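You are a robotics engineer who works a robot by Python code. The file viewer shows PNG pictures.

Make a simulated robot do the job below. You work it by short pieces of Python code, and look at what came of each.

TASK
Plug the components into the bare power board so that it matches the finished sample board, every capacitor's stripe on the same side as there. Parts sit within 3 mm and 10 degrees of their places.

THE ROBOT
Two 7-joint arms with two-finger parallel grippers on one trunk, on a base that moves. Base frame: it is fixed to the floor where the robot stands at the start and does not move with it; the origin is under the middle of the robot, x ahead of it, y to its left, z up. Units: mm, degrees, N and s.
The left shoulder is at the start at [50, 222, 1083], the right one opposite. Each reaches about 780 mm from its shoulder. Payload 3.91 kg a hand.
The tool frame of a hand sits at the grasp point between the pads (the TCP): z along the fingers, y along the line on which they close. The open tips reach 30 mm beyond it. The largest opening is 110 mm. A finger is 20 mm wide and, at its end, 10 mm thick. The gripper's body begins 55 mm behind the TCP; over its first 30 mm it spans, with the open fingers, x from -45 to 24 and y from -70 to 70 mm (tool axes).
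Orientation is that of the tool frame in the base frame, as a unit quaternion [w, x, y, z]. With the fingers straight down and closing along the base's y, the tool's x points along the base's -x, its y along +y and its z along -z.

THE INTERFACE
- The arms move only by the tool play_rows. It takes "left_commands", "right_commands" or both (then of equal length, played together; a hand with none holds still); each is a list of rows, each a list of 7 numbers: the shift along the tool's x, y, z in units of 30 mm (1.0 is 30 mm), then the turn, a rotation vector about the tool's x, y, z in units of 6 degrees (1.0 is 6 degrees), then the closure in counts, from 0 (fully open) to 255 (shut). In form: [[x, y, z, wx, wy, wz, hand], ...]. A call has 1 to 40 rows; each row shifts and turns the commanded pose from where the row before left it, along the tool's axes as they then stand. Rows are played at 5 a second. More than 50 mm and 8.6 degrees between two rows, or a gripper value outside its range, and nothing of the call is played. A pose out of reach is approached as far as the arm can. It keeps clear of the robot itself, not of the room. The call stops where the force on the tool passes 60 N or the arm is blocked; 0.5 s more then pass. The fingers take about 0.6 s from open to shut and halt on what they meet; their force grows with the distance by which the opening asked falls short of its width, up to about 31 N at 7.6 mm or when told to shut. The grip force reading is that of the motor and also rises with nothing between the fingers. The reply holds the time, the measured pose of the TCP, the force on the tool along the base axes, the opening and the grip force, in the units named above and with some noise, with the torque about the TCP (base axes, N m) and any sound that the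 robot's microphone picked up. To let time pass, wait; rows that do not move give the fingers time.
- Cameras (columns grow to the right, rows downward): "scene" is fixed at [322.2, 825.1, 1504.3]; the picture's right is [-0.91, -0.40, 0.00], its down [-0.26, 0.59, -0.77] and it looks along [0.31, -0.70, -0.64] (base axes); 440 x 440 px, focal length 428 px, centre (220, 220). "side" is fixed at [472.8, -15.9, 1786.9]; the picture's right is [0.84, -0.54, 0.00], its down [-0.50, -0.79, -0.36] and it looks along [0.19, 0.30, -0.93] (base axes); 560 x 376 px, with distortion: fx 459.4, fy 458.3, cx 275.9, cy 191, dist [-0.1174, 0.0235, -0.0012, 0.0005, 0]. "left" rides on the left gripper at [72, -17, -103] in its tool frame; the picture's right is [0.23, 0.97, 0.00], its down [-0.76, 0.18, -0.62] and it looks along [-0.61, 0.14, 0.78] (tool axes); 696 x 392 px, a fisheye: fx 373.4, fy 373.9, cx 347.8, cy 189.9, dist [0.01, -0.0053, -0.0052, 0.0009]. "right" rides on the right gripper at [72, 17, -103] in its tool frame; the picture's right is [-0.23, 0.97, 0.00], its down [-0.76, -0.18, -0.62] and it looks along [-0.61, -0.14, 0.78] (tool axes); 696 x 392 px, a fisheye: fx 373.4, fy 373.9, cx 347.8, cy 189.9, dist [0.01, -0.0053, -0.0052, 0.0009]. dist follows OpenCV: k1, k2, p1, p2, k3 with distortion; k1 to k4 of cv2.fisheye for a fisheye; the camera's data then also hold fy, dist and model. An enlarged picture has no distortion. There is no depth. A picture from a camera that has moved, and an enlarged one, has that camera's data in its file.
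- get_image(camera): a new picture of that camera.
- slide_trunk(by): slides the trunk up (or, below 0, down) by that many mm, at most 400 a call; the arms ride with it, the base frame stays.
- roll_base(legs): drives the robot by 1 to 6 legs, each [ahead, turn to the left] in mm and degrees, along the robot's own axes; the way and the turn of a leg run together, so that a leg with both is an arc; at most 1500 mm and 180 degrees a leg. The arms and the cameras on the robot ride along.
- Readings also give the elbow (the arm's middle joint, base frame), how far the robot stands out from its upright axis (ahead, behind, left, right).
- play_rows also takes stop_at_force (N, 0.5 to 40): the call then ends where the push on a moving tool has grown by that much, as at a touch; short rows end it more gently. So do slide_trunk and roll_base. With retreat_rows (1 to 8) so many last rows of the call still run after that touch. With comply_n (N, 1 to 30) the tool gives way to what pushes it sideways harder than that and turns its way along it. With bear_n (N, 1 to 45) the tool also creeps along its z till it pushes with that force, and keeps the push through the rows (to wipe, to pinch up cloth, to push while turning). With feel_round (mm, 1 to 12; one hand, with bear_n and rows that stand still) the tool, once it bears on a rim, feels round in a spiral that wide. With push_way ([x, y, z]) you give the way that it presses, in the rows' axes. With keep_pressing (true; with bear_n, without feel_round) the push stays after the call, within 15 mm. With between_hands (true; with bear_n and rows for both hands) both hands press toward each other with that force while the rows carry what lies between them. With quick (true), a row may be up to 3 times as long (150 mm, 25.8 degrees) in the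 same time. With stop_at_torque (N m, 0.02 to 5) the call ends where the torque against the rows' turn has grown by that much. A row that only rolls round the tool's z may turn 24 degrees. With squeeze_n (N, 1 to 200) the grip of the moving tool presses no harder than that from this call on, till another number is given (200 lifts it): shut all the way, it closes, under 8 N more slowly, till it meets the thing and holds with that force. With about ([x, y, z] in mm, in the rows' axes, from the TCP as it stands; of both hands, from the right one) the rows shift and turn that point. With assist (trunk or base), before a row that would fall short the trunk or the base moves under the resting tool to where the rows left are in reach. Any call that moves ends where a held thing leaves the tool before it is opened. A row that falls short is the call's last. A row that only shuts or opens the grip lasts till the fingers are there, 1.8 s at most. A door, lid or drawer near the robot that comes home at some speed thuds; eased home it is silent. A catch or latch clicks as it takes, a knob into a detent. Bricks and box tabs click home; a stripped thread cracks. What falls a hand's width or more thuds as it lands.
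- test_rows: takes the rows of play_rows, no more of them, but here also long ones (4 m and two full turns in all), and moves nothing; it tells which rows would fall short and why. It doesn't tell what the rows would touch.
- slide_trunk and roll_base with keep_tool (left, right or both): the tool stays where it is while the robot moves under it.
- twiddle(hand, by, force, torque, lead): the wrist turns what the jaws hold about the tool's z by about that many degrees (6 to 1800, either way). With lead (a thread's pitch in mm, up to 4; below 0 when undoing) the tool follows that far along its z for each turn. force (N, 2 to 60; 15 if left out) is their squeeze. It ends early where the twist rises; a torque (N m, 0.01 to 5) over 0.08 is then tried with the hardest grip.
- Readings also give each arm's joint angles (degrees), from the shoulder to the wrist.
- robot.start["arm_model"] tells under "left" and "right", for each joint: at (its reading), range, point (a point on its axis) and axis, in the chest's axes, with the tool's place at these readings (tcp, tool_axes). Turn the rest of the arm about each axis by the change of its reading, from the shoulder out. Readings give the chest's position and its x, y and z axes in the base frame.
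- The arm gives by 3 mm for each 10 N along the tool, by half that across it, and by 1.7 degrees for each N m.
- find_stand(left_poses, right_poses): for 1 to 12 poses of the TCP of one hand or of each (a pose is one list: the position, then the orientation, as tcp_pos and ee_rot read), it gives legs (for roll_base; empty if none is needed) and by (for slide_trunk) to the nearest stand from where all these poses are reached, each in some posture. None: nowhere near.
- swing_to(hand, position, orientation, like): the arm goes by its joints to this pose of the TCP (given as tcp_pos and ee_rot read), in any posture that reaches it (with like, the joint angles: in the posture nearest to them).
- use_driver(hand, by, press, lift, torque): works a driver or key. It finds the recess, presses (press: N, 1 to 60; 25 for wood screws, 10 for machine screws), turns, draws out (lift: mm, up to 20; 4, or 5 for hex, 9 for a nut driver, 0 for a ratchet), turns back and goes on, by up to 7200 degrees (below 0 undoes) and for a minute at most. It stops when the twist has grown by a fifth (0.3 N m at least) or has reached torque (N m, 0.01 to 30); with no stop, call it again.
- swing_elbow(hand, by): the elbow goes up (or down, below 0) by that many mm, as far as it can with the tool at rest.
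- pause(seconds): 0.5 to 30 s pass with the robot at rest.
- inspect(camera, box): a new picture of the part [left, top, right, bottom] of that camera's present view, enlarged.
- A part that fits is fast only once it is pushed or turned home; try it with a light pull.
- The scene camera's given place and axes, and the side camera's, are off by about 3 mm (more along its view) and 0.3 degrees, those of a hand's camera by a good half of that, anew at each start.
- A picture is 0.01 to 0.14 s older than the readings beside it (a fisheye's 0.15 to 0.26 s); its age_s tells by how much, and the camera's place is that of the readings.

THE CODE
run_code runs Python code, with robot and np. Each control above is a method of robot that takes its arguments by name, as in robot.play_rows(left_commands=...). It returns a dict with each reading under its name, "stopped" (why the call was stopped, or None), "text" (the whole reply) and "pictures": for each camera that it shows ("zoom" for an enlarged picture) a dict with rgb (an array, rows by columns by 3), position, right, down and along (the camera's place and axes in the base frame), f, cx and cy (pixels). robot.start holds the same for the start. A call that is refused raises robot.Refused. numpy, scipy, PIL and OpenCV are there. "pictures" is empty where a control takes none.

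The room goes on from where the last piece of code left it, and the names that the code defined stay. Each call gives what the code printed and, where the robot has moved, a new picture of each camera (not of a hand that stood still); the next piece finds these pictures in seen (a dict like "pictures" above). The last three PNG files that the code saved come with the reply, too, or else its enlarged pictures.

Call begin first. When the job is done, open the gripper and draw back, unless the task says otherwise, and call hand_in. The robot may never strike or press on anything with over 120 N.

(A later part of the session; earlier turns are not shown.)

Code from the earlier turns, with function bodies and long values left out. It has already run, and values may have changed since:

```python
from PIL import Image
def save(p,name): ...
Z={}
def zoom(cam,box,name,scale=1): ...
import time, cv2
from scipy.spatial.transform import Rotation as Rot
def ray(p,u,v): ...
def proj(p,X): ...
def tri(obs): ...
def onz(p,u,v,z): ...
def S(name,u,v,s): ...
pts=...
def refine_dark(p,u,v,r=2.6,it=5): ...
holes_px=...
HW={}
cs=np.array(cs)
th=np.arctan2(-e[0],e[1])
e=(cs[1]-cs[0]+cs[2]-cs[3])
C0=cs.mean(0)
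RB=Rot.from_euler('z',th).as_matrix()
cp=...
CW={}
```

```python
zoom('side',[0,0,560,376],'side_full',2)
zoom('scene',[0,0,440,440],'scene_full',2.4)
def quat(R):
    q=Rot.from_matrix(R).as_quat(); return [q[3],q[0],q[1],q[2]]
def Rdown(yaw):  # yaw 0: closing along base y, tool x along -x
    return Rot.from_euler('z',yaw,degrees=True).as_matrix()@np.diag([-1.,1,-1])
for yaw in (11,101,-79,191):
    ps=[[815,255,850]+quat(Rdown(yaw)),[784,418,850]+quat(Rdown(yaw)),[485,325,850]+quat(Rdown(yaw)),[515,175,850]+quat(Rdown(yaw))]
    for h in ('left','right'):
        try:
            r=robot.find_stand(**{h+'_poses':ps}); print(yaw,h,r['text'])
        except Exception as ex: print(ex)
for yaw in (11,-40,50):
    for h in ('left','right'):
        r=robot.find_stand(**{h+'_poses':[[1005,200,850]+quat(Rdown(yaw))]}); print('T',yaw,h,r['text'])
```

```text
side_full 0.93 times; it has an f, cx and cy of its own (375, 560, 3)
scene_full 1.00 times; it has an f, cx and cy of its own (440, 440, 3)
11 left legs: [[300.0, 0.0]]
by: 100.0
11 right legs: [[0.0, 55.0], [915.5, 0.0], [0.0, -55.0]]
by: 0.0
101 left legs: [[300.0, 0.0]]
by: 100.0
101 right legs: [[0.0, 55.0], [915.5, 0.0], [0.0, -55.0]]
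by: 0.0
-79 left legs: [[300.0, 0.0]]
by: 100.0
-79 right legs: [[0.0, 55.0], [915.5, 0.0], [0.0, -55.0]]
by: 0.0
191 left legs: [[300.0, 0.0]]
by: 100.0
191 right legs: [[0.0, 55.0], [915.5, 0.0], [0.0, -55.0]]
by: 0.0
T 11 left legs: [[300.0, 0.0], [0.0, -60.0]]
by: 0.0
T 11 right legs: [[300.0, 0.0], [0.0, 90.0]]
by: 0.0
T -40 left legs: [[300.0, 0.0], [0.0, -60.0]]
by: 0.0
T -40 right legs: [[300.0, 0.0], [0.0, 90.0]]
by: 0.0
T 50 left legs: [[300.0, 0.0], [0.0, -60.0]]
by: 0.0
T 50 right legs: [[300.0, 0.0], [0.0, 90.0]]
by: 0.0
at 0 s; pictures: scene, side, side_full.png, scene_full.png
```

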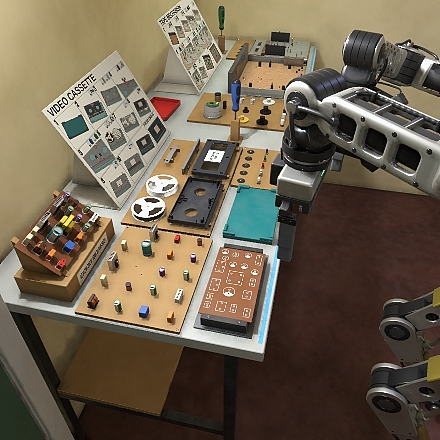

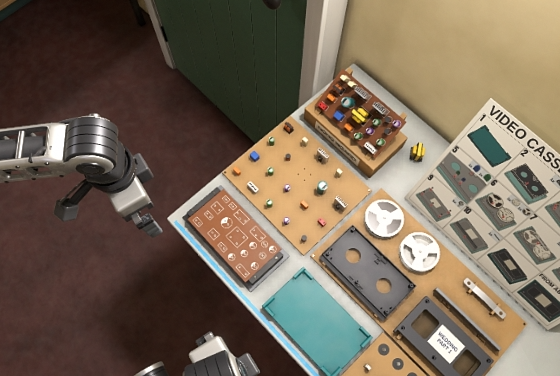

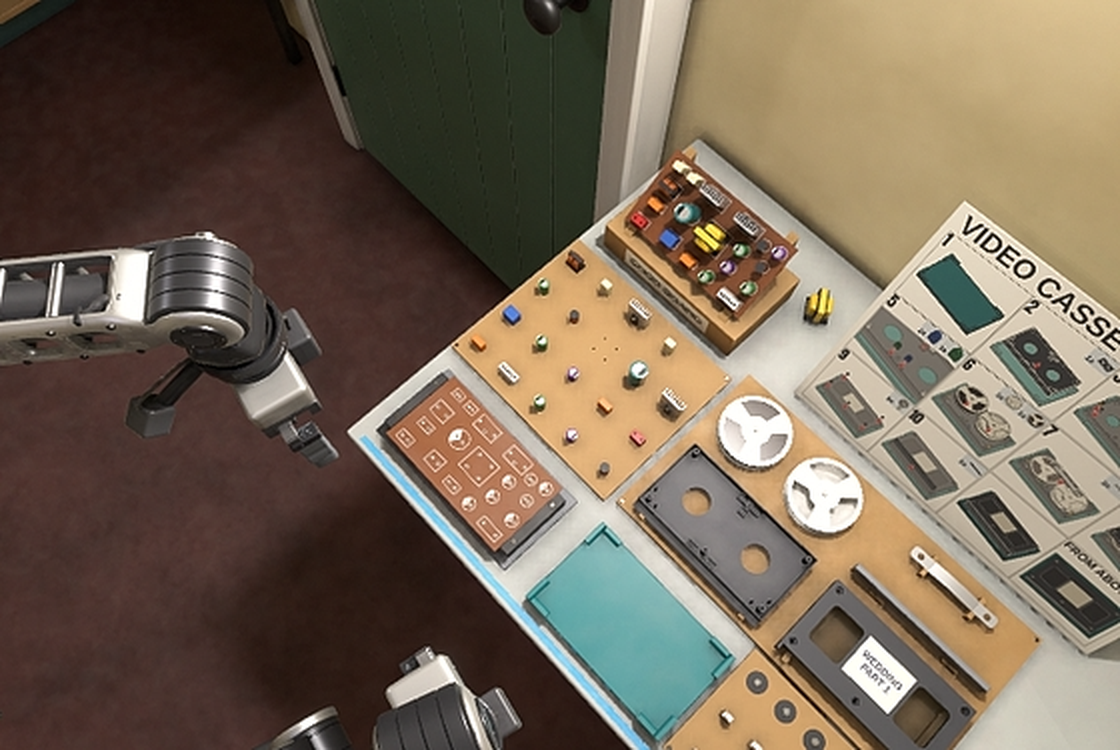

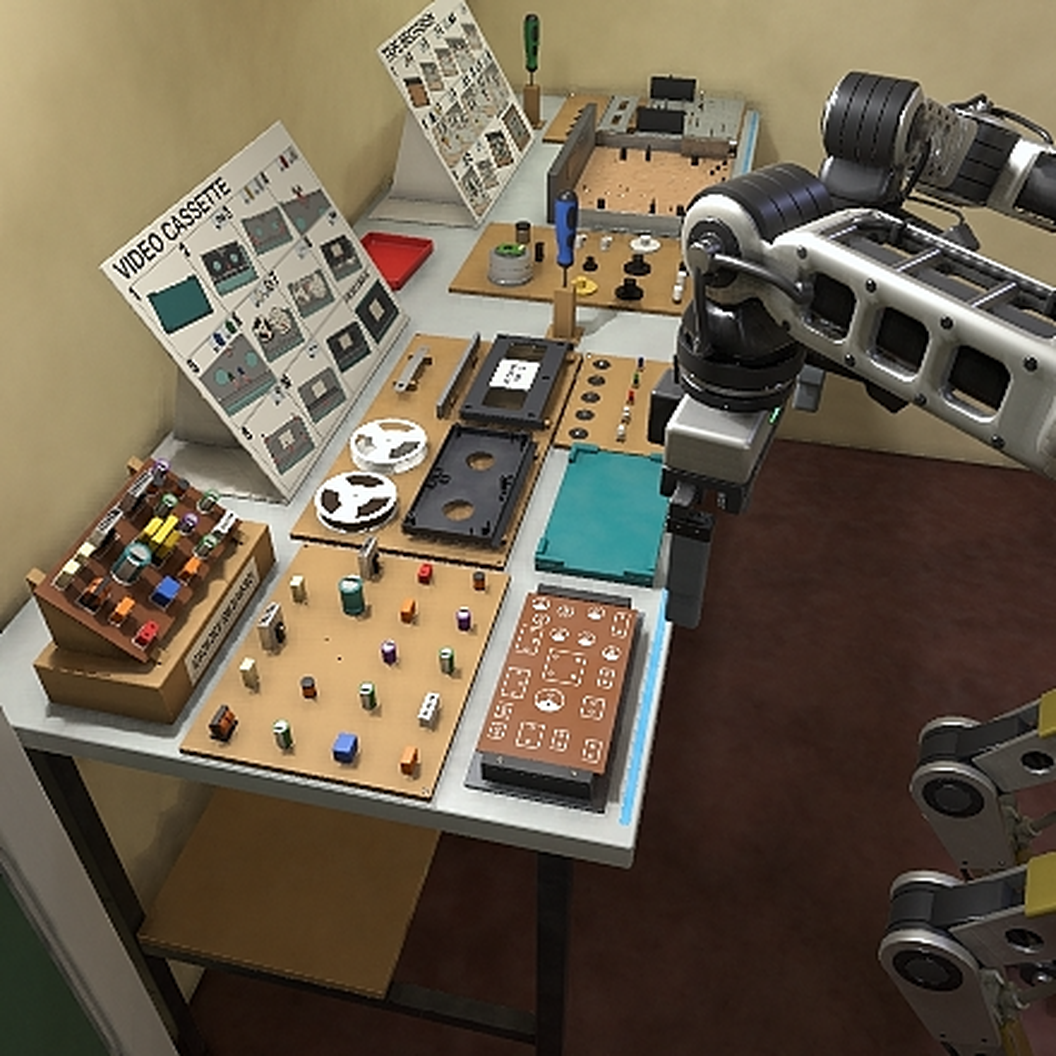

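```python
def B(X): return (np.asarray(X)-C0)@RB
for k,a,b in [('tablecorner',(348,432),(634,847)),('poster top',(966,202),(99,265)),('poster bot',(797,393),(287,500)),('stand FL top',(607,221),(158,694)),('stand FR top',(731,341),(266,524)),('sample top R',(800,247),(156,461)),('sample top L',(681,152),(33,593))]:
    X,r=tri([S('side_full',*a,2),S('scene_full',*b,2.4)]); print(k,X,r,B(X))
for k,a,z in [('back corner',(696,140),802),('door1',(362,150),0),('door2',(512,290),0),('edge',(640,745),802),('wall',(880,285),802)]:
    X=onz(*S('side_full',*a,2),z); print(k,X,B(X))
for z in (400,500,600,700):
    print(z,onz(*S('scene_full',925,965,2.4),z),onz(*S('scene_full',950,795,2.4),z), 'leg',onz(*S('scene_full',555,1000,2.4),z))
```

```text
tablecorner [430.41 377.54 799.16] [0.27, 0.27] [-83.33 138.44 -27.14]
poster top [1062.9   157.91 1066.69] [1.45, 1.45] [ 495.87 -197.42  240.39]
poster bot [918.02 127.02 805.36] [1.5, 1.5] [ 347.76 -200.21  -20.94]
stand FL top [836.91 431.02 846.61] [1.66, 1.66] [325.92 113.66  20.31]
stand FR top [873.   214.87 852.48] [3.16, 3.16] [ 320.26 -105.41   26.18]
sample top R [971.01 245.77 925.24] [4.15, 4.15] [422.36 -93.7   98.94]
sample top L [940.15 429.86 920.44] [1.81, 1.81] [427.06  92.9   94.14]
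back corner [1030.73  494.52  802.  ] [528.27 139.16 -24.3 ]
door1 [ 766.02 1330.32    0.  ] [ 427.29 1010.04 -826.3 ]
door2 [878.88 799.4    0.  ] [ 437.16  467.35 -826.3 ]
edge [531.27 -97.58 802.  ] [ -74.64 -347.19  -24.3 ]
wall [1099.74  186.62  802.  ] [ 537.49 -176.24  -24.3 ]
400 [146.26 134.33 400.  ] [ 147.03 -110.4   400.  ] leg [506.99 336.39 400.  ]
500 [162.19 196.88 500.  ] [162.89 -25.69 500.  ] leg [490.26 380.65 500.  ]
600 [178.12 259.43 600.  ] [178.75  59.03 600.  ] leg [473.52 424.9  600.  ]
700 [194.06 321.99 700.  ] [194.62 143.74 700.  ] leg [456.79 469.16 700.  ]
at 0 s; pictures: none, as the robot has not moved
```

```python
zoom('scene',[255,150,345,270],'g0',2)
for c in (100,180,220,255):
    r=robot.play_rows(left_commands=[[0,0,0,0,0,0,c]]*4)
    print(c,r['left_width'],r['left_grip_force'],r['left_tcp_pos'],r['left_ee_rot'],r['t'])
print(r['text'])
zoom('scene',[255,150,345,270],'g1',2)
zoom('side',[90,160,180,250],'g2',2)
```

```text
g0 3.67 times; it has an f, cx and cy of its own (440, 440, 3)
100 66.5 0.1 [416.1, 326.3, 1087.7] [0.0, -0.001, 1.0, 0.0] 1.1
180 32.5 0.0 [416.1, 326.3, 1087.7] [0.0, -0.001, 1.0, 0.0] 2.4
220 15.3 0.0 [416.1, 326.3, 1087.7] [0.0, -0.001, 1.0, 0.0] 3.5
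255 0.2 20.9 [416.1, 326.3, 1087.7] [0.0, -0.001, 1.0, 0.0] 4.8
t: 4.8
left_tcp_pos: [416.1, 326.3, 1087.7]
left_ee_rot: [0.0, -0.001, 1.0, 0.0]
left_wrist_force: [0.1, -0.5, 0.6]
left_mean force: [-0.08, 0.17, 0.05]
left_ft_torque: [-0.01, -0.01, -0.02]
left_width: 0.2
left_grip_force: 20.9
left_joint angles: [-26.7, 129.4, 39.3, 94.5, 124.9, -92.5, 27.6]
left_elbow: [153.7, 444.7, 1254.9]
right_tcp_pos: [403.6, 4.1, 1048.3]
right_ee_rot: [0.0, 0.0, 1.0, 0.001]
right_wrist_force: [0.7, -0.7, 0.6]
right_mean force: [-0.08, -0.02, -0.01]
right_ft_torque: [-0.02, 0.0, -0.02]
right_width: 110.0
right_grip_force: 0.1
right_joint angles: [98.5, 10.5, -70.7, 88.5, -81.6, 110.8, -99.0]
right_elbow: [342.8, -258.4, 1134.3]
left joints allow a turn about the tool's z of: [200.0, -150.0]
trunk travel left (down, up): [-325.0, 157.0]
robot x, y, heading: [4.8, -1.0, 0.2]
stands out: [461.0, 293.0, 517.0, 321.0]
chest position: [-0.1, -0.3, 1081.7]
chest axes: [[1.0, 0.0, 0.0], [0.0, 1.0, 0.0], [0.0, 0.0, 1.0]]
g1 3.67 times; it has an f, cx and cy of its own (440, 440, 3)
g2 4.07 times; it has an f, cx and cy of its own (375, 560, 3)
at 5 s; pictures: scene, left, side, g0.png, g1.png, g2.png
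```

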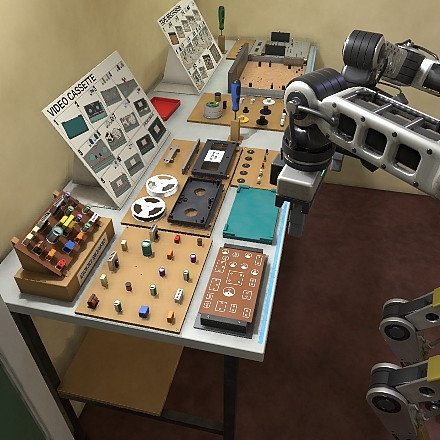

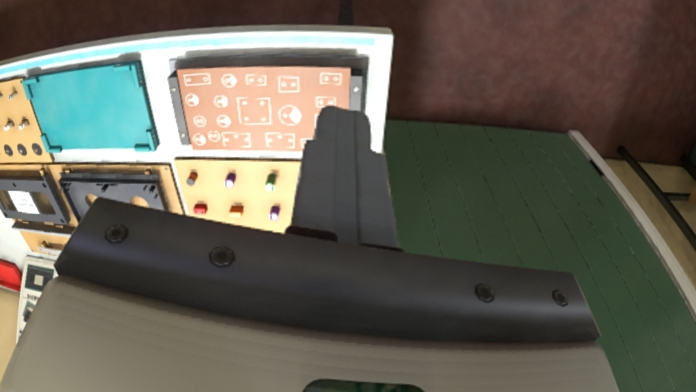

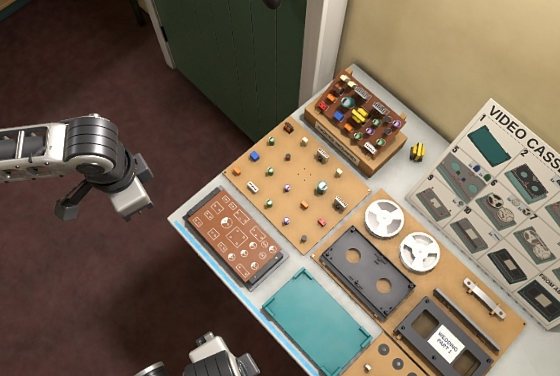

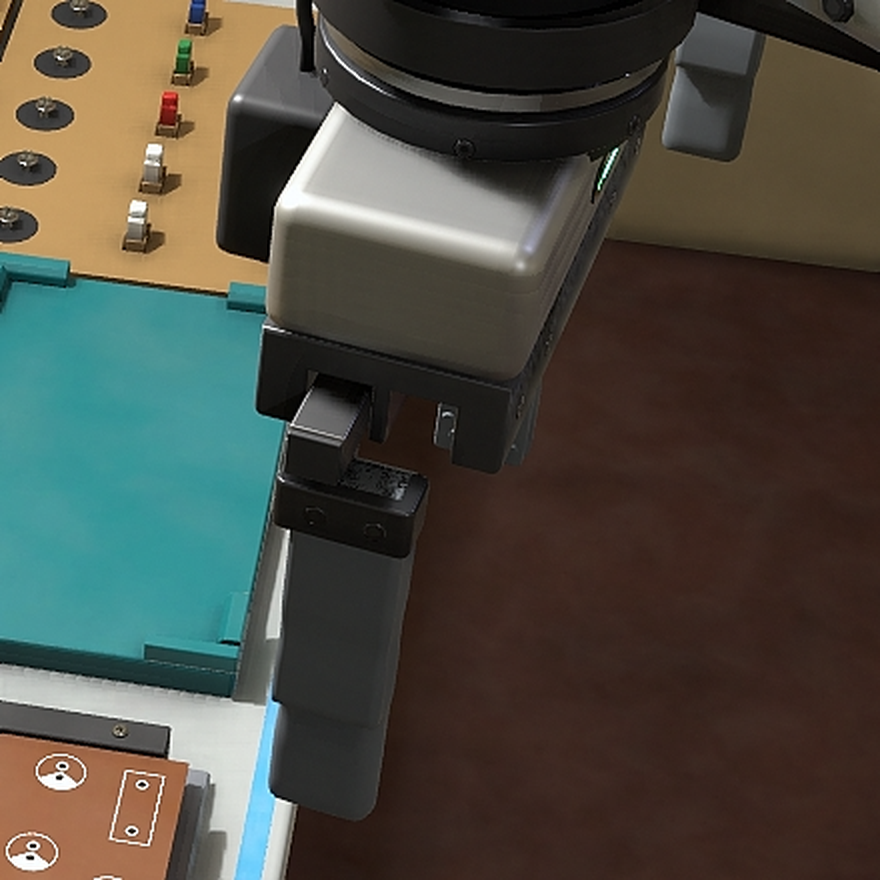

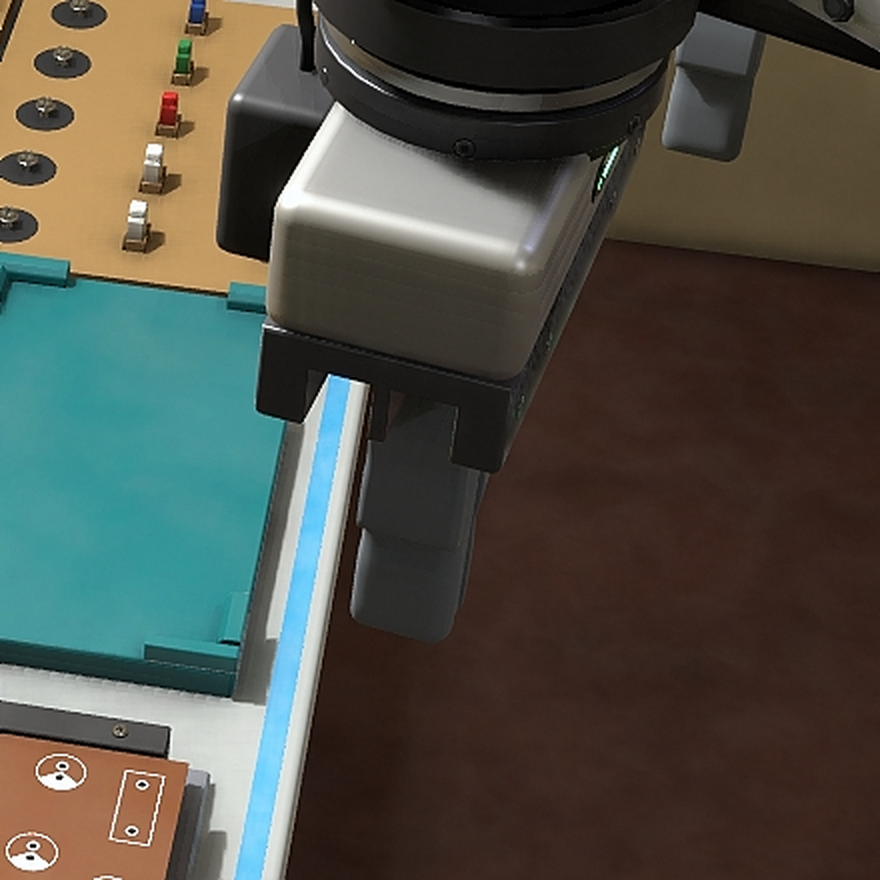

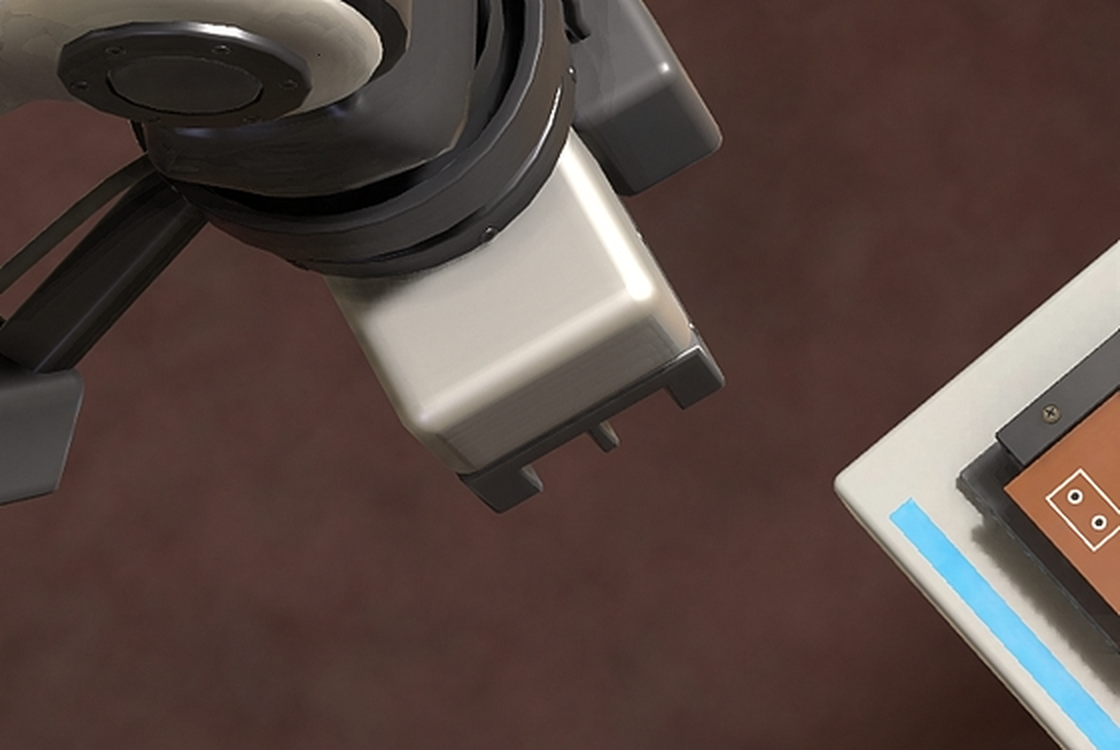

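```python
def pose(r,h='left'):
    q=r[h+'_ee_rot']; return np.array(r[h+'_tcp_pos'],float), Rot.from_quat([q[1],q[2],q[3],q[0]]).as_matrix()
p=zoom('left',[270,90,420,250],'f0',1.5)
t,R=pose(r)
np.set_printoptions(precision=4,suppress=True,linewidth=160)
print(R.T@(p['position']-t),R.T@p['right'],R.T@p['down'],R.T@p['along'])
def totool(p,t,R):
    q=dict(p); q['position']=R.T@(p['position']-t)
    for k in ('right','down','along'): q[k]=R.T@p[k]
    return q
pt=totool(p,t,R)
# rectified view on the plane x=10
ys=np.arange(-30,30,0.1); zs=np.arange(-55,40,0.1)
Y,Zz=np.meshgrid(ys,zs); P=np.stack([np.full_like(Y,10),Y,Zz],-1)
uv=proj(pt,P).astype(np.float32)
im=cv2.remap(p['rgb'],uv[...,0],uv[...,1],cv2.INTER_CUBIC)
im=np.clip((im/255.)**0.6*255,0,255).astype(np.uint8).copy()
for y in range(-30,30,10): cv2.line(im,((y+30)*10,0),((y+30)*10,950),(255,255,0),1)
for z in range(-50,40,10): cv2.line(im,(0,(z+55)*10),(600,(z+55)*10),(255,255,0),1); cv2.putText(im,str(z),(2,(z+55)*10-2),0,.5,(255,255,255))
Image.fromarray(im).save('f1.png')
np.set_printoptions(precision=2,suppress=True,linewidth=160)
```

```text
f0 4.22 times; it has an f, cx and cy of its own (696, 696, 3)
[  73.3315  -15.6534 -103.3   ] [ 0.2267  0.974  -0.0008] [-0.7614  0.1767 -0.6239] [-0.6075  0.142   0.7815]
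at 5 s; pictures: f0.png, f1.png
```

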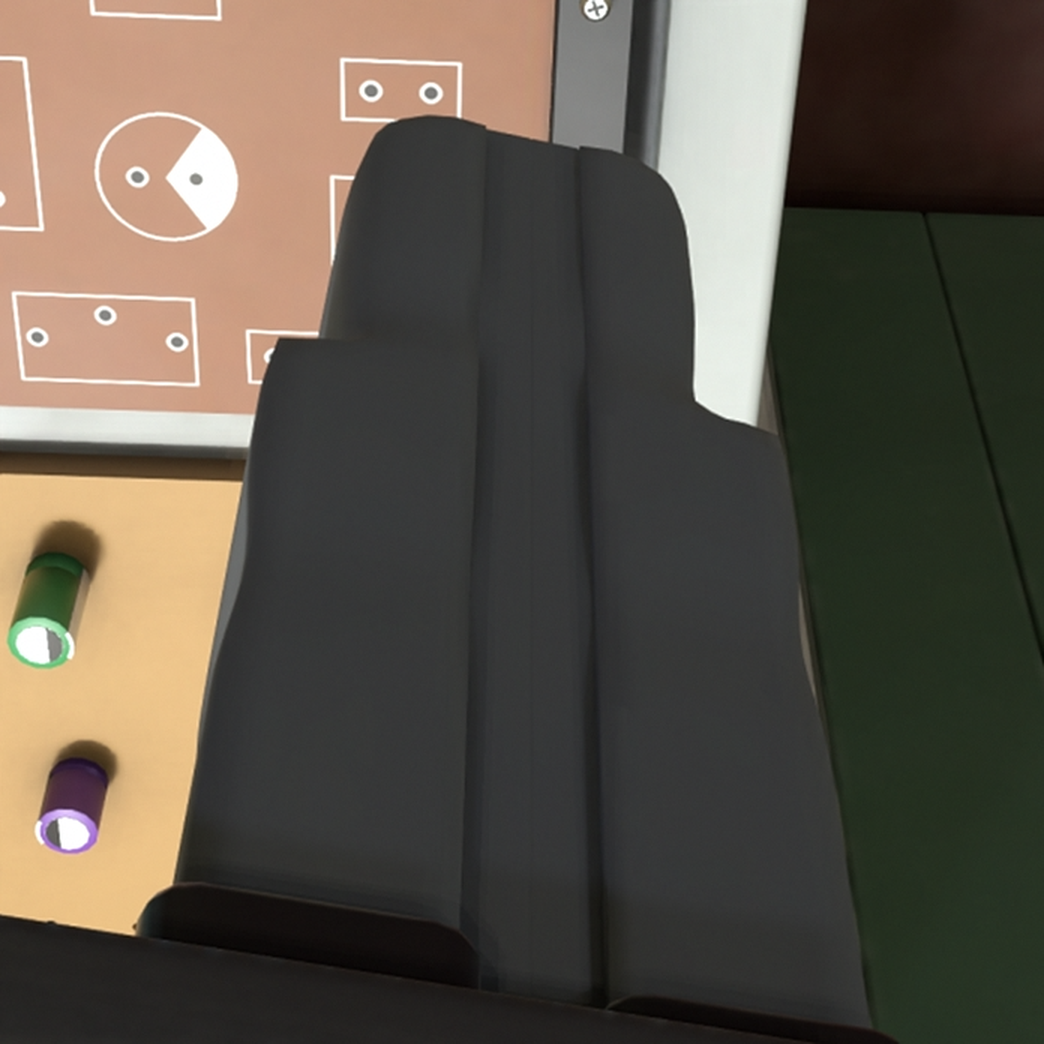

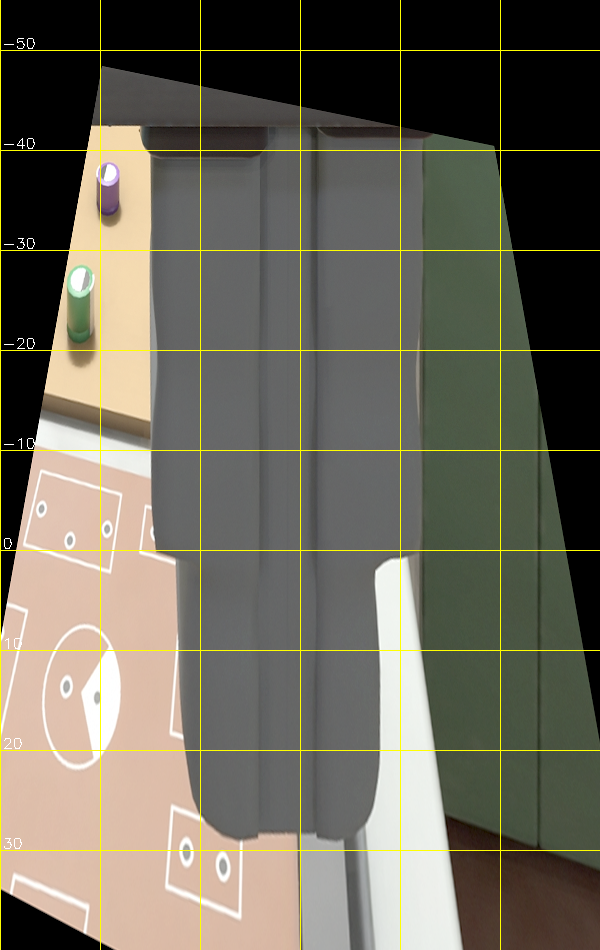

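```python
r=robot.play_rows(left_commands=[[0,0,0,0,0,0,160]]*2)
r=robot.slide_trunk(by=50); print(r['stopped'],r['left_tcp_pos'],r['chest position'])
r=robot.roll_base(legs=[[260,0]]); print(r['text'])
```

```text
None [415.2, 327.0, 1136.1] [0.4, -0.4, 1131.6]
t: 8.9
left_tcp_pos: [676.4, 325.5, 1137.2]
left_ee_rot: [0.0, 0.0, 1.0, 0.0]
left_wrist_force: [-0.1, 0.1, 0.2]
left_ft_torque: [-0.01, -0.01, 0.01]
left_width: 41.3
left_grip_force: 0.0
left_joint angles: [-26.6, 129.6, 39.3, 94.3, 125.1, -92.6, 27.5]
left_elbow: [412.9, 443.8, 1301.8]
right_tcp_pos: [663.0, 2.5, 1099.2]
right_ee_rot: [0.0, 0.001, 1.0, 0.001]
right_wrist_force: [0.6, -0.1, 0.1]
right_ft_torque: [0.03, 0.0, 0.0]
right_width: 110.0
right_grip_force: 0.1
right_joint angles: [98.8, 10.4, -70.8, 88.3, -81.4, 110.8, -99.1]
right_elbow: [601.8, -256.5, 1184.9]
trunk travel left (down, up): [-373.0, 109.0]
robot x, y, heading: [258.3, -0.1, 0.2]
stands out: [462.0, 293.0, 517.0, 321.0]
chest position: [260.7, 0.2, 1131.8]
chest axes: [[1.0, -0.0017, -0.0004], [0.0017, 1.0, 0.0], [0.0004, 0.0, 1.0]]
at 9 s; pictures: scene, right, left, side
```

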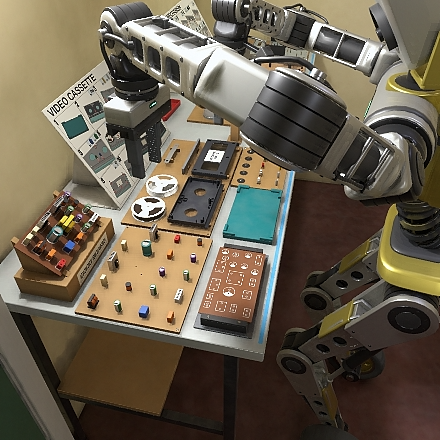

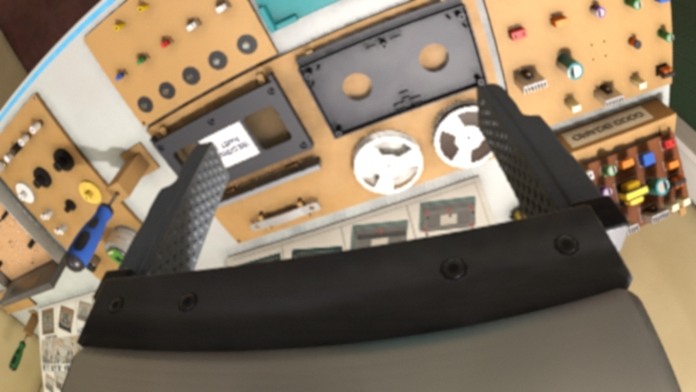

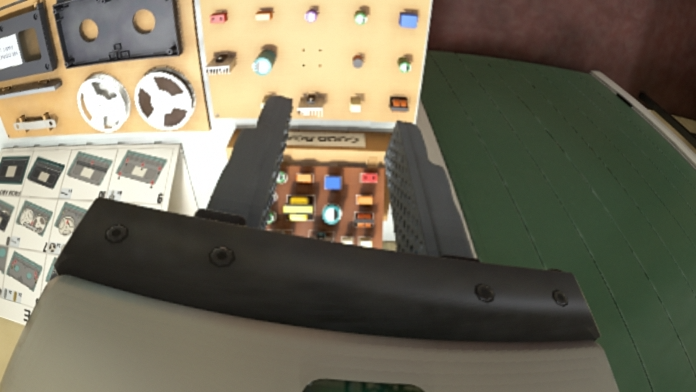

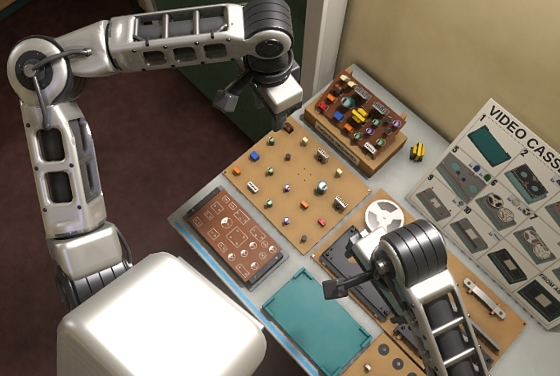

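```python
ST={'r':r,'grip':{'left':160,'right':0}}
def mkrows(t0,R0,t1,R1,g,step=30,ang=7,nmin=1):
    w=Rot.from_matrix(R0.T@R1).as_rotvec()
    n=int(max(nmin,np.ceil(np.linalg.norm(t1-t0)/step),np.ceil(np.degrees(np.linalg.norm(w))/ang)))
    rows=[];R=R0.copy()
    for i in range(n):
        d=R.T@((t1-t0)/n)
        rows.append([*(d/30),*(np.degrees(w)/n/6),g]); R=R@Rot.from_rotvec(w/n).as_matrix()
    return [[float(x) for x in row] for row in rows]
def play(rows,h='left',**kw):
    for i in range(0,len(rows),40):
        r=robot.play_rows(**{h+'_commands':rows[i:i+40]},**kw); ST['r']=r
        ST['grip'][h]=rows[min(i+39,len(rows)-1)][6]
        if r['stopped']: print('STOPPED:',r['stopped']); break
    snd=[l for l in r['text'].split('\n') if 'sound' in l.lower() or 'heard' in l.lower()]
    if snd: print(snd)
    return r
def err(r,t1,R1,h='left'):
    t,R=pose(r,h); return t1-t, np.degrees(Rot.from_matrix(R1@R.T).as_rotvec())
def move(t1,R1=None,h='left',g=None,step=30,ang=7,hold=0,**kw):
    t0,R0=pose(ST['r'],h); t1=np.array(t1,float)
    if R1 is None: R1=R0
    if g is None: g=ST['grip'][h]
    rows=mkrows(t0,R0,t1,R1,g,step,ang)+[[0,0,0,0,0,0,g]]*hold
    return play(rows,h,**kw)
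def test(t1,R1,h='left'):
    t0,R0=pose(ST['r'],h)
    rows=mkrows(t0,R0,np.array(t1,float),R1,ST['grip'][h],40,8)
    return robot.test_rows(**{h+'_commands':rows[:40]})['text']
def cnt(w): return float(np.clip(255*(1-w/110.),0,255))
YB=10.8
t1=np.array([760,320,1040.]); print(test(t1,Rdown(YB)))
r=move(t1,Rdown(YB),g=0); print(err(r,t1,Rdown(YB)))
for i in range(2):
    r=move(t1,Rdown(YB)); print(err(r,t1,Rdown(YB)),r['chest position'])
print(r['text'])
zoom('left',[200,60,500,260],'smp',1.7)
```

```text
every row is in reach
(array([-1.4, -0.7,  0.3]), array([ 0.23,  0.02, -0.22]))
(array([ 1.1,  0. , -1.4]), array([-0.23, -0.02,  0.36])) [260.9, 0.2, 1131.8]
(array([ 0.4,  0.8, -0.6]), array([-0.23, -0.02, -0.34])) [260.9, 0.1, 1131.8]
t: 11.5
left_tcp_pos: [759.6, 319.2, 1040.6]
left_ee_rot: [0.0, -0.097, 0.995, 0.002]
left_wrist_force: [0.2, 0.7, 0.6]
left_ft_torque: [0.03, 0.0, -0.01]
left_width: 110.4
left_grip_force: 0.1
left_joint angles: [-46.4, 139.0, 37.9, 81.3, 124.6, -77.8, 32.8]
left_elbow: [489.1, 406.5, 1279.3]
right_tcp_pos: [663.3, 2.3, 1099.4]
right_ee_rot: [0.0, 0.001, 1.0, 0.001]
right_wrist_force: [0.7, -0.1, 0.1]
right_ft_torque: [0.01, 0.03, 0.02]
right_width: 110.0
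right_grip_force: 0.0
right_joint angles: [98.8, 10.4, -70.8, 88.3, -81.3, 110.8, -99.1]
right_elbow: [601.8, -256.5, 1184.9]
left joints allow a turn about the tool's z of: [210.0, -140.0]
trunk travel left (down, up): [-373.0, 109.0]
robot x, y, heading: [258.3, 0.2, -0.1]
stands out: [547.0, 293.0, 480.0, 321.0]
chest position: [260.9, 0.1, 1131.8]
chest axes: [[1.0, -0.0017, 0.0], [0.0017, 1.0, 0.0001], [0.0, -0.0001, 1.0]]
smp 2.10 times; it has an f, cx and cy of its own (696, 696, 3)
at 11 s; pictures: scene, left, side, smp.png
```

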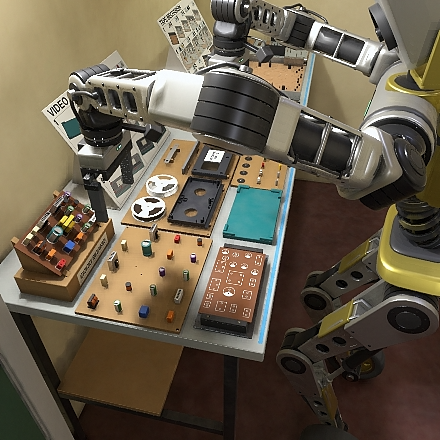

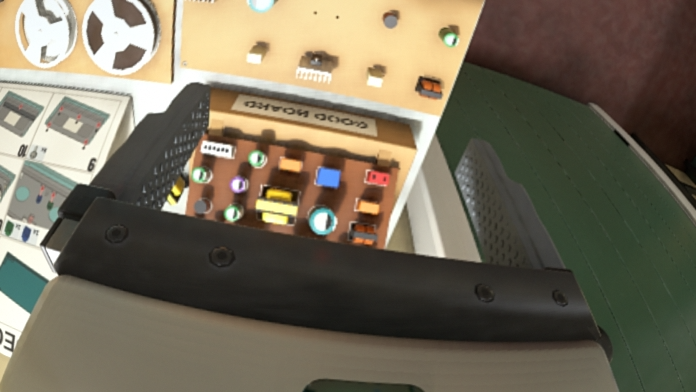

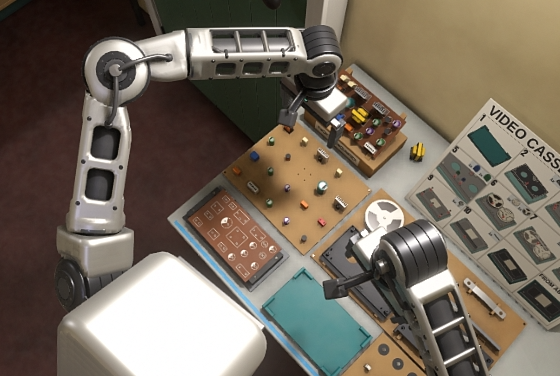

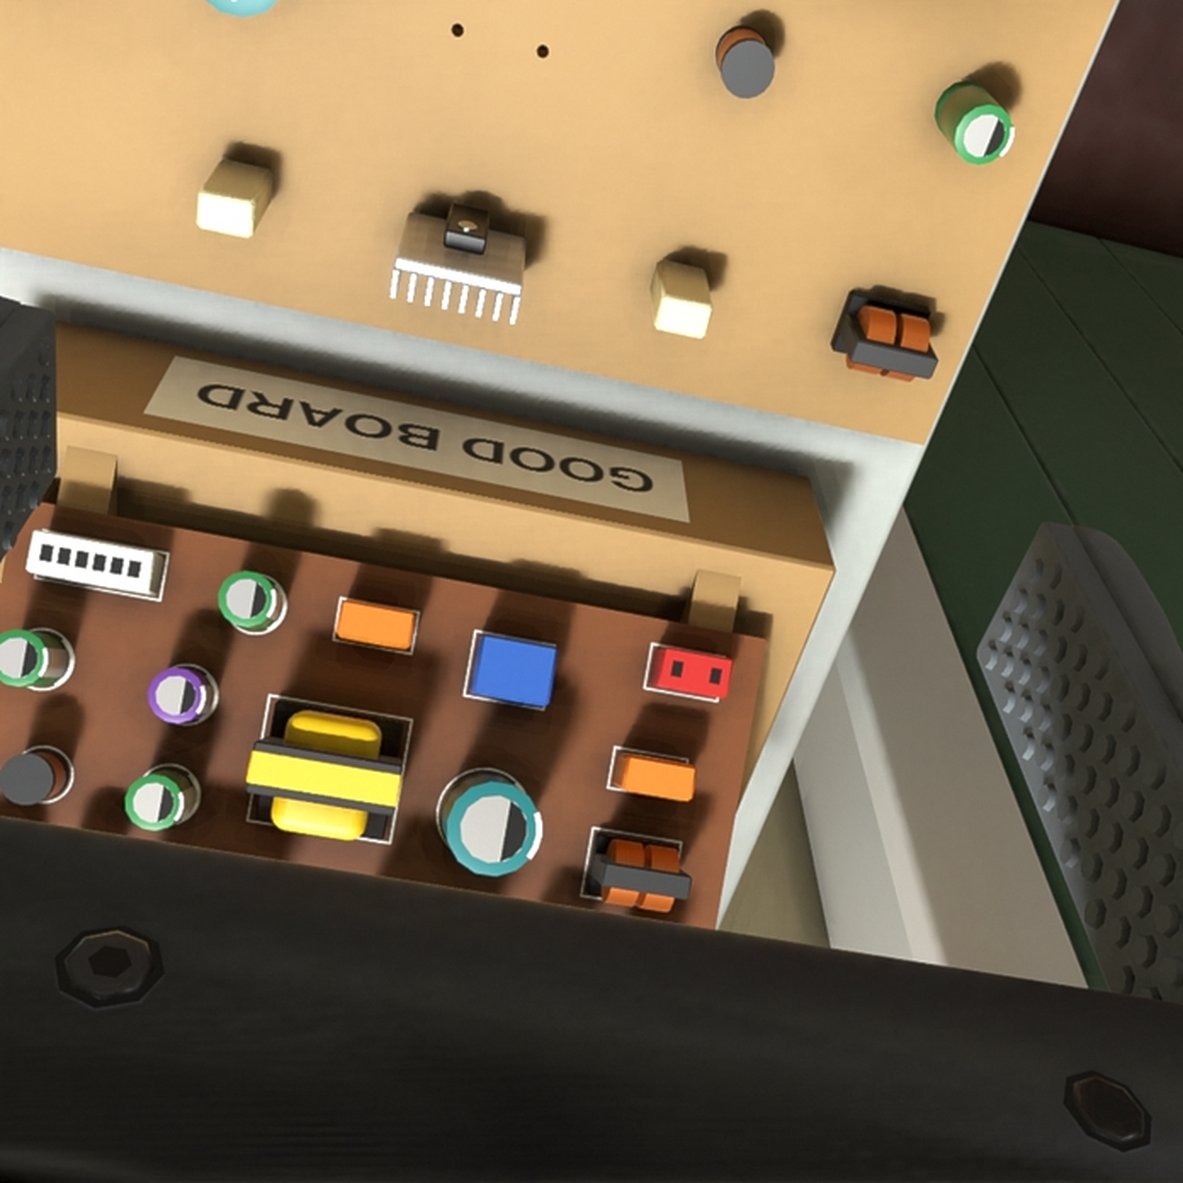

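```python
t1=np.array([700,290,980.])
r=move(t1,Rdown(YB)); print(err(r,t1,Rdown(YB)),r['t'])
for i in range(3):
    r=robot.pause(seconds=0.5); ST['r']=r; print('pause',err(r,t1,Rdown(YB)),r['t'])
for i in range(2):
    r=play([[0,0,0,0,0,0,0]]*2); print('zero',err(r,t1,Rdown(YB)),r['t'])
for d in ([.3,0,0],[.3,0,0],[.3,0,0],[.3,0,0],[-.3,0,0],[-.3,0,0],[-.3,0,0],[-.3,0,0],[0,.3,0],[0,.3,0],[0,.3,0],[0,-.3,0],[0,-.3,0],[0,-.3,0],[0,0,1],[0,0,1],[0,0,-1],[0,0,-1]):
    dd=Rdown(YB).T@np.array(d)/30
    r=play([[*map(float,dd),0,0,0,0],[0]*7]); print(d,-err(r,t1,Rdown(YB))[0],r['left_ee_rot'],r['left_joint angles'],r['t'])
```

```text
(array([-1.1,  1.1,  0.7]), array([0.09, 0.24, 0.36])) 12.5
pause (array([-1.1,  0.9,  0.7]), array([0.1 , 0.12, 0.36])) 13.0
pause (array([-1.1,  0.9,  0.7]), array([0.1 , 0.12, 0.36])) 13.5
pause (array([-1.1,  0.9,  0.6]), array([0.1 , 0.12, 0.36])) 14.0
zero (array([-1.2,  0.9,  0.6]), array([0.1 , 0.12, 0.36])) 14.4
zero (array([-1.2,  0.9,  0.6]), array([0.1 , 0.12, 0.36])) 14.9
[0.3, 0, 0] [ 1.2 -0.9 -0.6] [0.001, -0.091, 0.996, -0.001] [-43.5, 133.6, 33.0, 102.8, 117.4, -66.5, 45.6] 15.4
[0.3, 0, 0] [ 1.1 -0.9 -0.6] [0.001, -0.091, 0.996, -0.001] [-43.5, 133.6, 33.0, 102.8, 117.4, -66.5, 45.6] 15.9
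[0.3, 0, 0] [ 1.  -0.  -0.6] [0.001, -0.091, 0.996, -0.002] [-43.7, 133.8, 33.1, 102.5, 117.5, -66.5, 45.5] 16.4
[0.3, 0, 0] [ 0.9  0.1 -0.6] [0.001, -0.091, 0.996, -0.001] [-43.7, 133.8, 33.1, 102.5, 117.5, -66.5, 45.5] 16.9
[-0.3, 0, 0] [ 1.   0.1 -0.5] [0.001, -0.091, 0.996, -0.001] [-43.7, 133.8, 33.1, 102.5, 117.5, -66.5, 45.5] 17.4
[-0.3, 0, 0] [ 0.1 -0.3 -2.1] [0.001, -0.091, 0.996, -0.001] [-43.6, 133.7, 33.1, 102.6, 117.4, -66.5, 45.4] 17.9
[-0.3, 0, 0] [-0.  -0.3 -2.1] [0.001, -0.091, 0.996, -0.001] [-43.6, 133.7, 33.0, 102.6, 117.4, -66.5, 45.4] 18.4
[-0.3, 0, 0] [ 1.3  0.9 -1.1] [0.001, -0.091, 0.996, -0.001] [-43.5, 133.6, 33.0, 102.8, 117.4, -66.5, 45.6] 18.9
[0, 0.3, 0] [ 1.2  0.9 -1.1] [0.001, -0.091, 0.996, -0.001] [-43.5, 133.6, 33.0, 102.8, 117.4, -66.5, 45.6] 19.4
[0, 0.3, 0] [ 1.8  1.2 -1.2] [0.001, -0.091, 0.996, -0.001] [-43.6, 133.6, 33.0, 102.7, 117.4, -66.5, 45.5] 20.4
[0, 0.3, 0] [ 1.8  1.3 -1.1] [0.001, -0.091, 0.996, -0.001] [-43.5, 133.6, 33.0, 102.7, 117.4, -66.5, 45.5] 20.9
[0, -0.3, 0] [ 1.8  1.3 -1.1] [0.001, -0.091, 0.996, -0.001] [-43.5, 133.6, 33.0, 102.7, 117.4, -66.5, 45.5] 21.4
[0, -0.3, 0] [ 1.8  1.3 -1.1] [0.001, -0.091, 0.996, -0.001] [-43.5, 133.6, 33.0, 102.7, 117.4, -66.5, 45.5] 21.9
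[0, -0.3, 0] [ 1.8  1.3 -1.1] [0.001, -0.091, 0.996, -0.001] [-43.5, 133.6, 33.0, 102.7, 117.4, -66.5, 45.5] 22.4
[0, 0, 1] [ 0.5  0.3 -0. ] [0.001, -0.091, 0.996, -0.001] [-43.4, 133.6, 33.0, 102.7, 117.5, -66.6, 45.5] 22.9
[0, 0, 1] [ 0.7 -0.   1.3] [0.001, -0.091, 0.996, -0.001] [-43.3, 133.6, 33.1, 102.6, 117.6, -66.8, 45.4] 23.4
[0, 0, -1] [0.6 0.1 1.6] [0.001, -0.091, 0.996, -0.001] [-43.4, 133.6, 33.1, 102.7, 117.5, -66.7, 45.5] 23.9
[0, 0, -1] [ 1.  -0.2 -1.4] [0.001, -0.091, 0.996, -0.001] [-43.5, 133.6, 33.0, 102.7, 117.4, -66.5, 45.5] 24.4
at 24 s; pictures: scene, left, side
```

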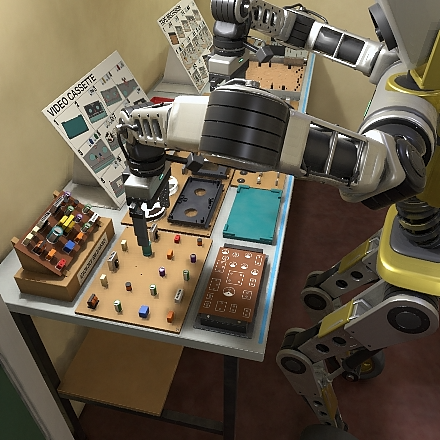

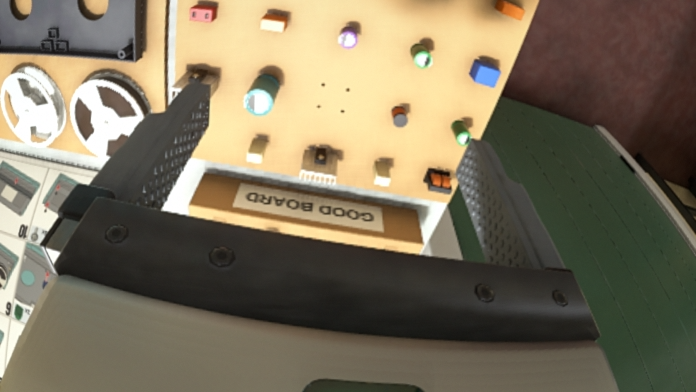

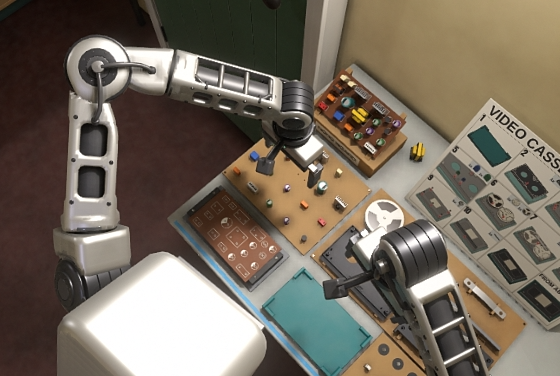

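```python
LC=robot.start['pictures']['left']
t0_,R0_=pose(robot.start)
CAM0={'left':totool(robot.start['pictures']['left'],*pose(robot.start,'left')),'right':totool(robot.start['pictures']['right'],*pose(robot.start,'right'))}
def fishpx(h,Xt):
    c=CAM0[h]; X=np.asarray(Xt,float)-c['position']; v=np.array([X@c['right'],X@c['down'],X@c['along']])
    rr=np.hypot(v[0],v[1]); th=np.arctan2(rr,v[2]); k=c['dist']
    td=th*(1+k[0]*th**2+k[1]*th**4+k[2]*th**6+k[3]*th**8)
    return np.array([c['cx']+c['f']*td*v[0]/max(rr,1e-9),c['cy']+c['fy']*td*v[1]/max(rr,1e-9)])
def lookt(Xt,half=58,h='left'):
    u,v=fishpx(h,Xt)
    u=np.clip(u,half,695-half); v=np.clip(v,half,391-half)
    rr=robot.inspect(camera=h,box=[int(u-half),int(v-half),int(u+half),int(v+half)])
    p=dict(rr['pictures']['zoom']); p['t'],p['R']=pose(ST['r'],h); p['h']=h
    return p
def look(X,half=58,h='left'):
    t,R=pose(ST['r'],h); return lookt(R.T@(np.asarray(X)-t),half,h)
def W(b): 
    b=list(b)+[0]*(3-len(b)); return C0+RB@np.array(b,float)
def sheet(ps,name,cols=2,scale=1):
    ims=[p['rgb'] if isinstance(p,dict) else p for p in ps]
    H=max(i.shape[0] for i in ims); Wd=max(i.shape[1] for i in ims); rows=(len(ims)+cols-1)//cols
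    out=np.zeros((H*rows,Wd*cols,3),np.uint8)
    for n,i in enumerate(ims): out[(n//cols)*H:(n//cols)*H+i.shape[0],(n%cols)*Wd:(n%cols)*Wd+i.shape[1]]=i
    im=Image.fromarray(out)
    if scale!=1: im=im.resize((int(im.width*scale),int(im.height*scale)),Image.LANCZOS)
    im.save(name+'.png')
CAL=[]
def calview(b,yaw):
    t1=W(b); R1=Rdown(YB+yaw)
    tx=test(t1,R1)
    if 'every row' not in tx: print(b,yaw,tx); return
    r=move(t1,R1); r=robot.pause(seconds=0.5); ST['r']=r
    print(b,yaw,err(r,t1,R1),r['left_joint angles'],r['left_elbow'])
    for c in ((25,0,25),(30,-25,50),(30,25,50)):
        pass
    t,R=pose(r)
    for x in (-20,25):
        CAL.append(lookt([x,0,t[2]-826.3],90))
calview((20,0,150),0)
calview((0,40,90),0)
calview((0,-40,70),0)
sheet(CAL[-4:],'cal',2,0.9)
```

```text
(20, 0, 150) 0 (array([-0.62, -0.13,  0.2 ]), array([ 0.23,  0.02, -0.22])) [-23.0, 121.4, 22.5, 136.7, 108.2, -66.8, 66.4] [390.8, 473.1, 1274.7]
(0, 40, 90) 0 (array([ 1.44,  0.04, -0.2 ]), array([-0.09, -0.24, -0.22])) [-19.7, 108.7, 6.3, 140.9, 90.6, -67.6, 66.1] [361.4, 502.5, 1216.6]
(0, -40, 70) 0 (array([ 0.55,  1.1 , -0.4 ]), array([-0.15,  0.33,  0.47])) [-47.0, 132.1, 29.2, 139.7, 89.4, -53.1, 87.6] [472.6, 434.8, 1257.7]
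at 30 s; pictures: scene, left, side, cal.png
```

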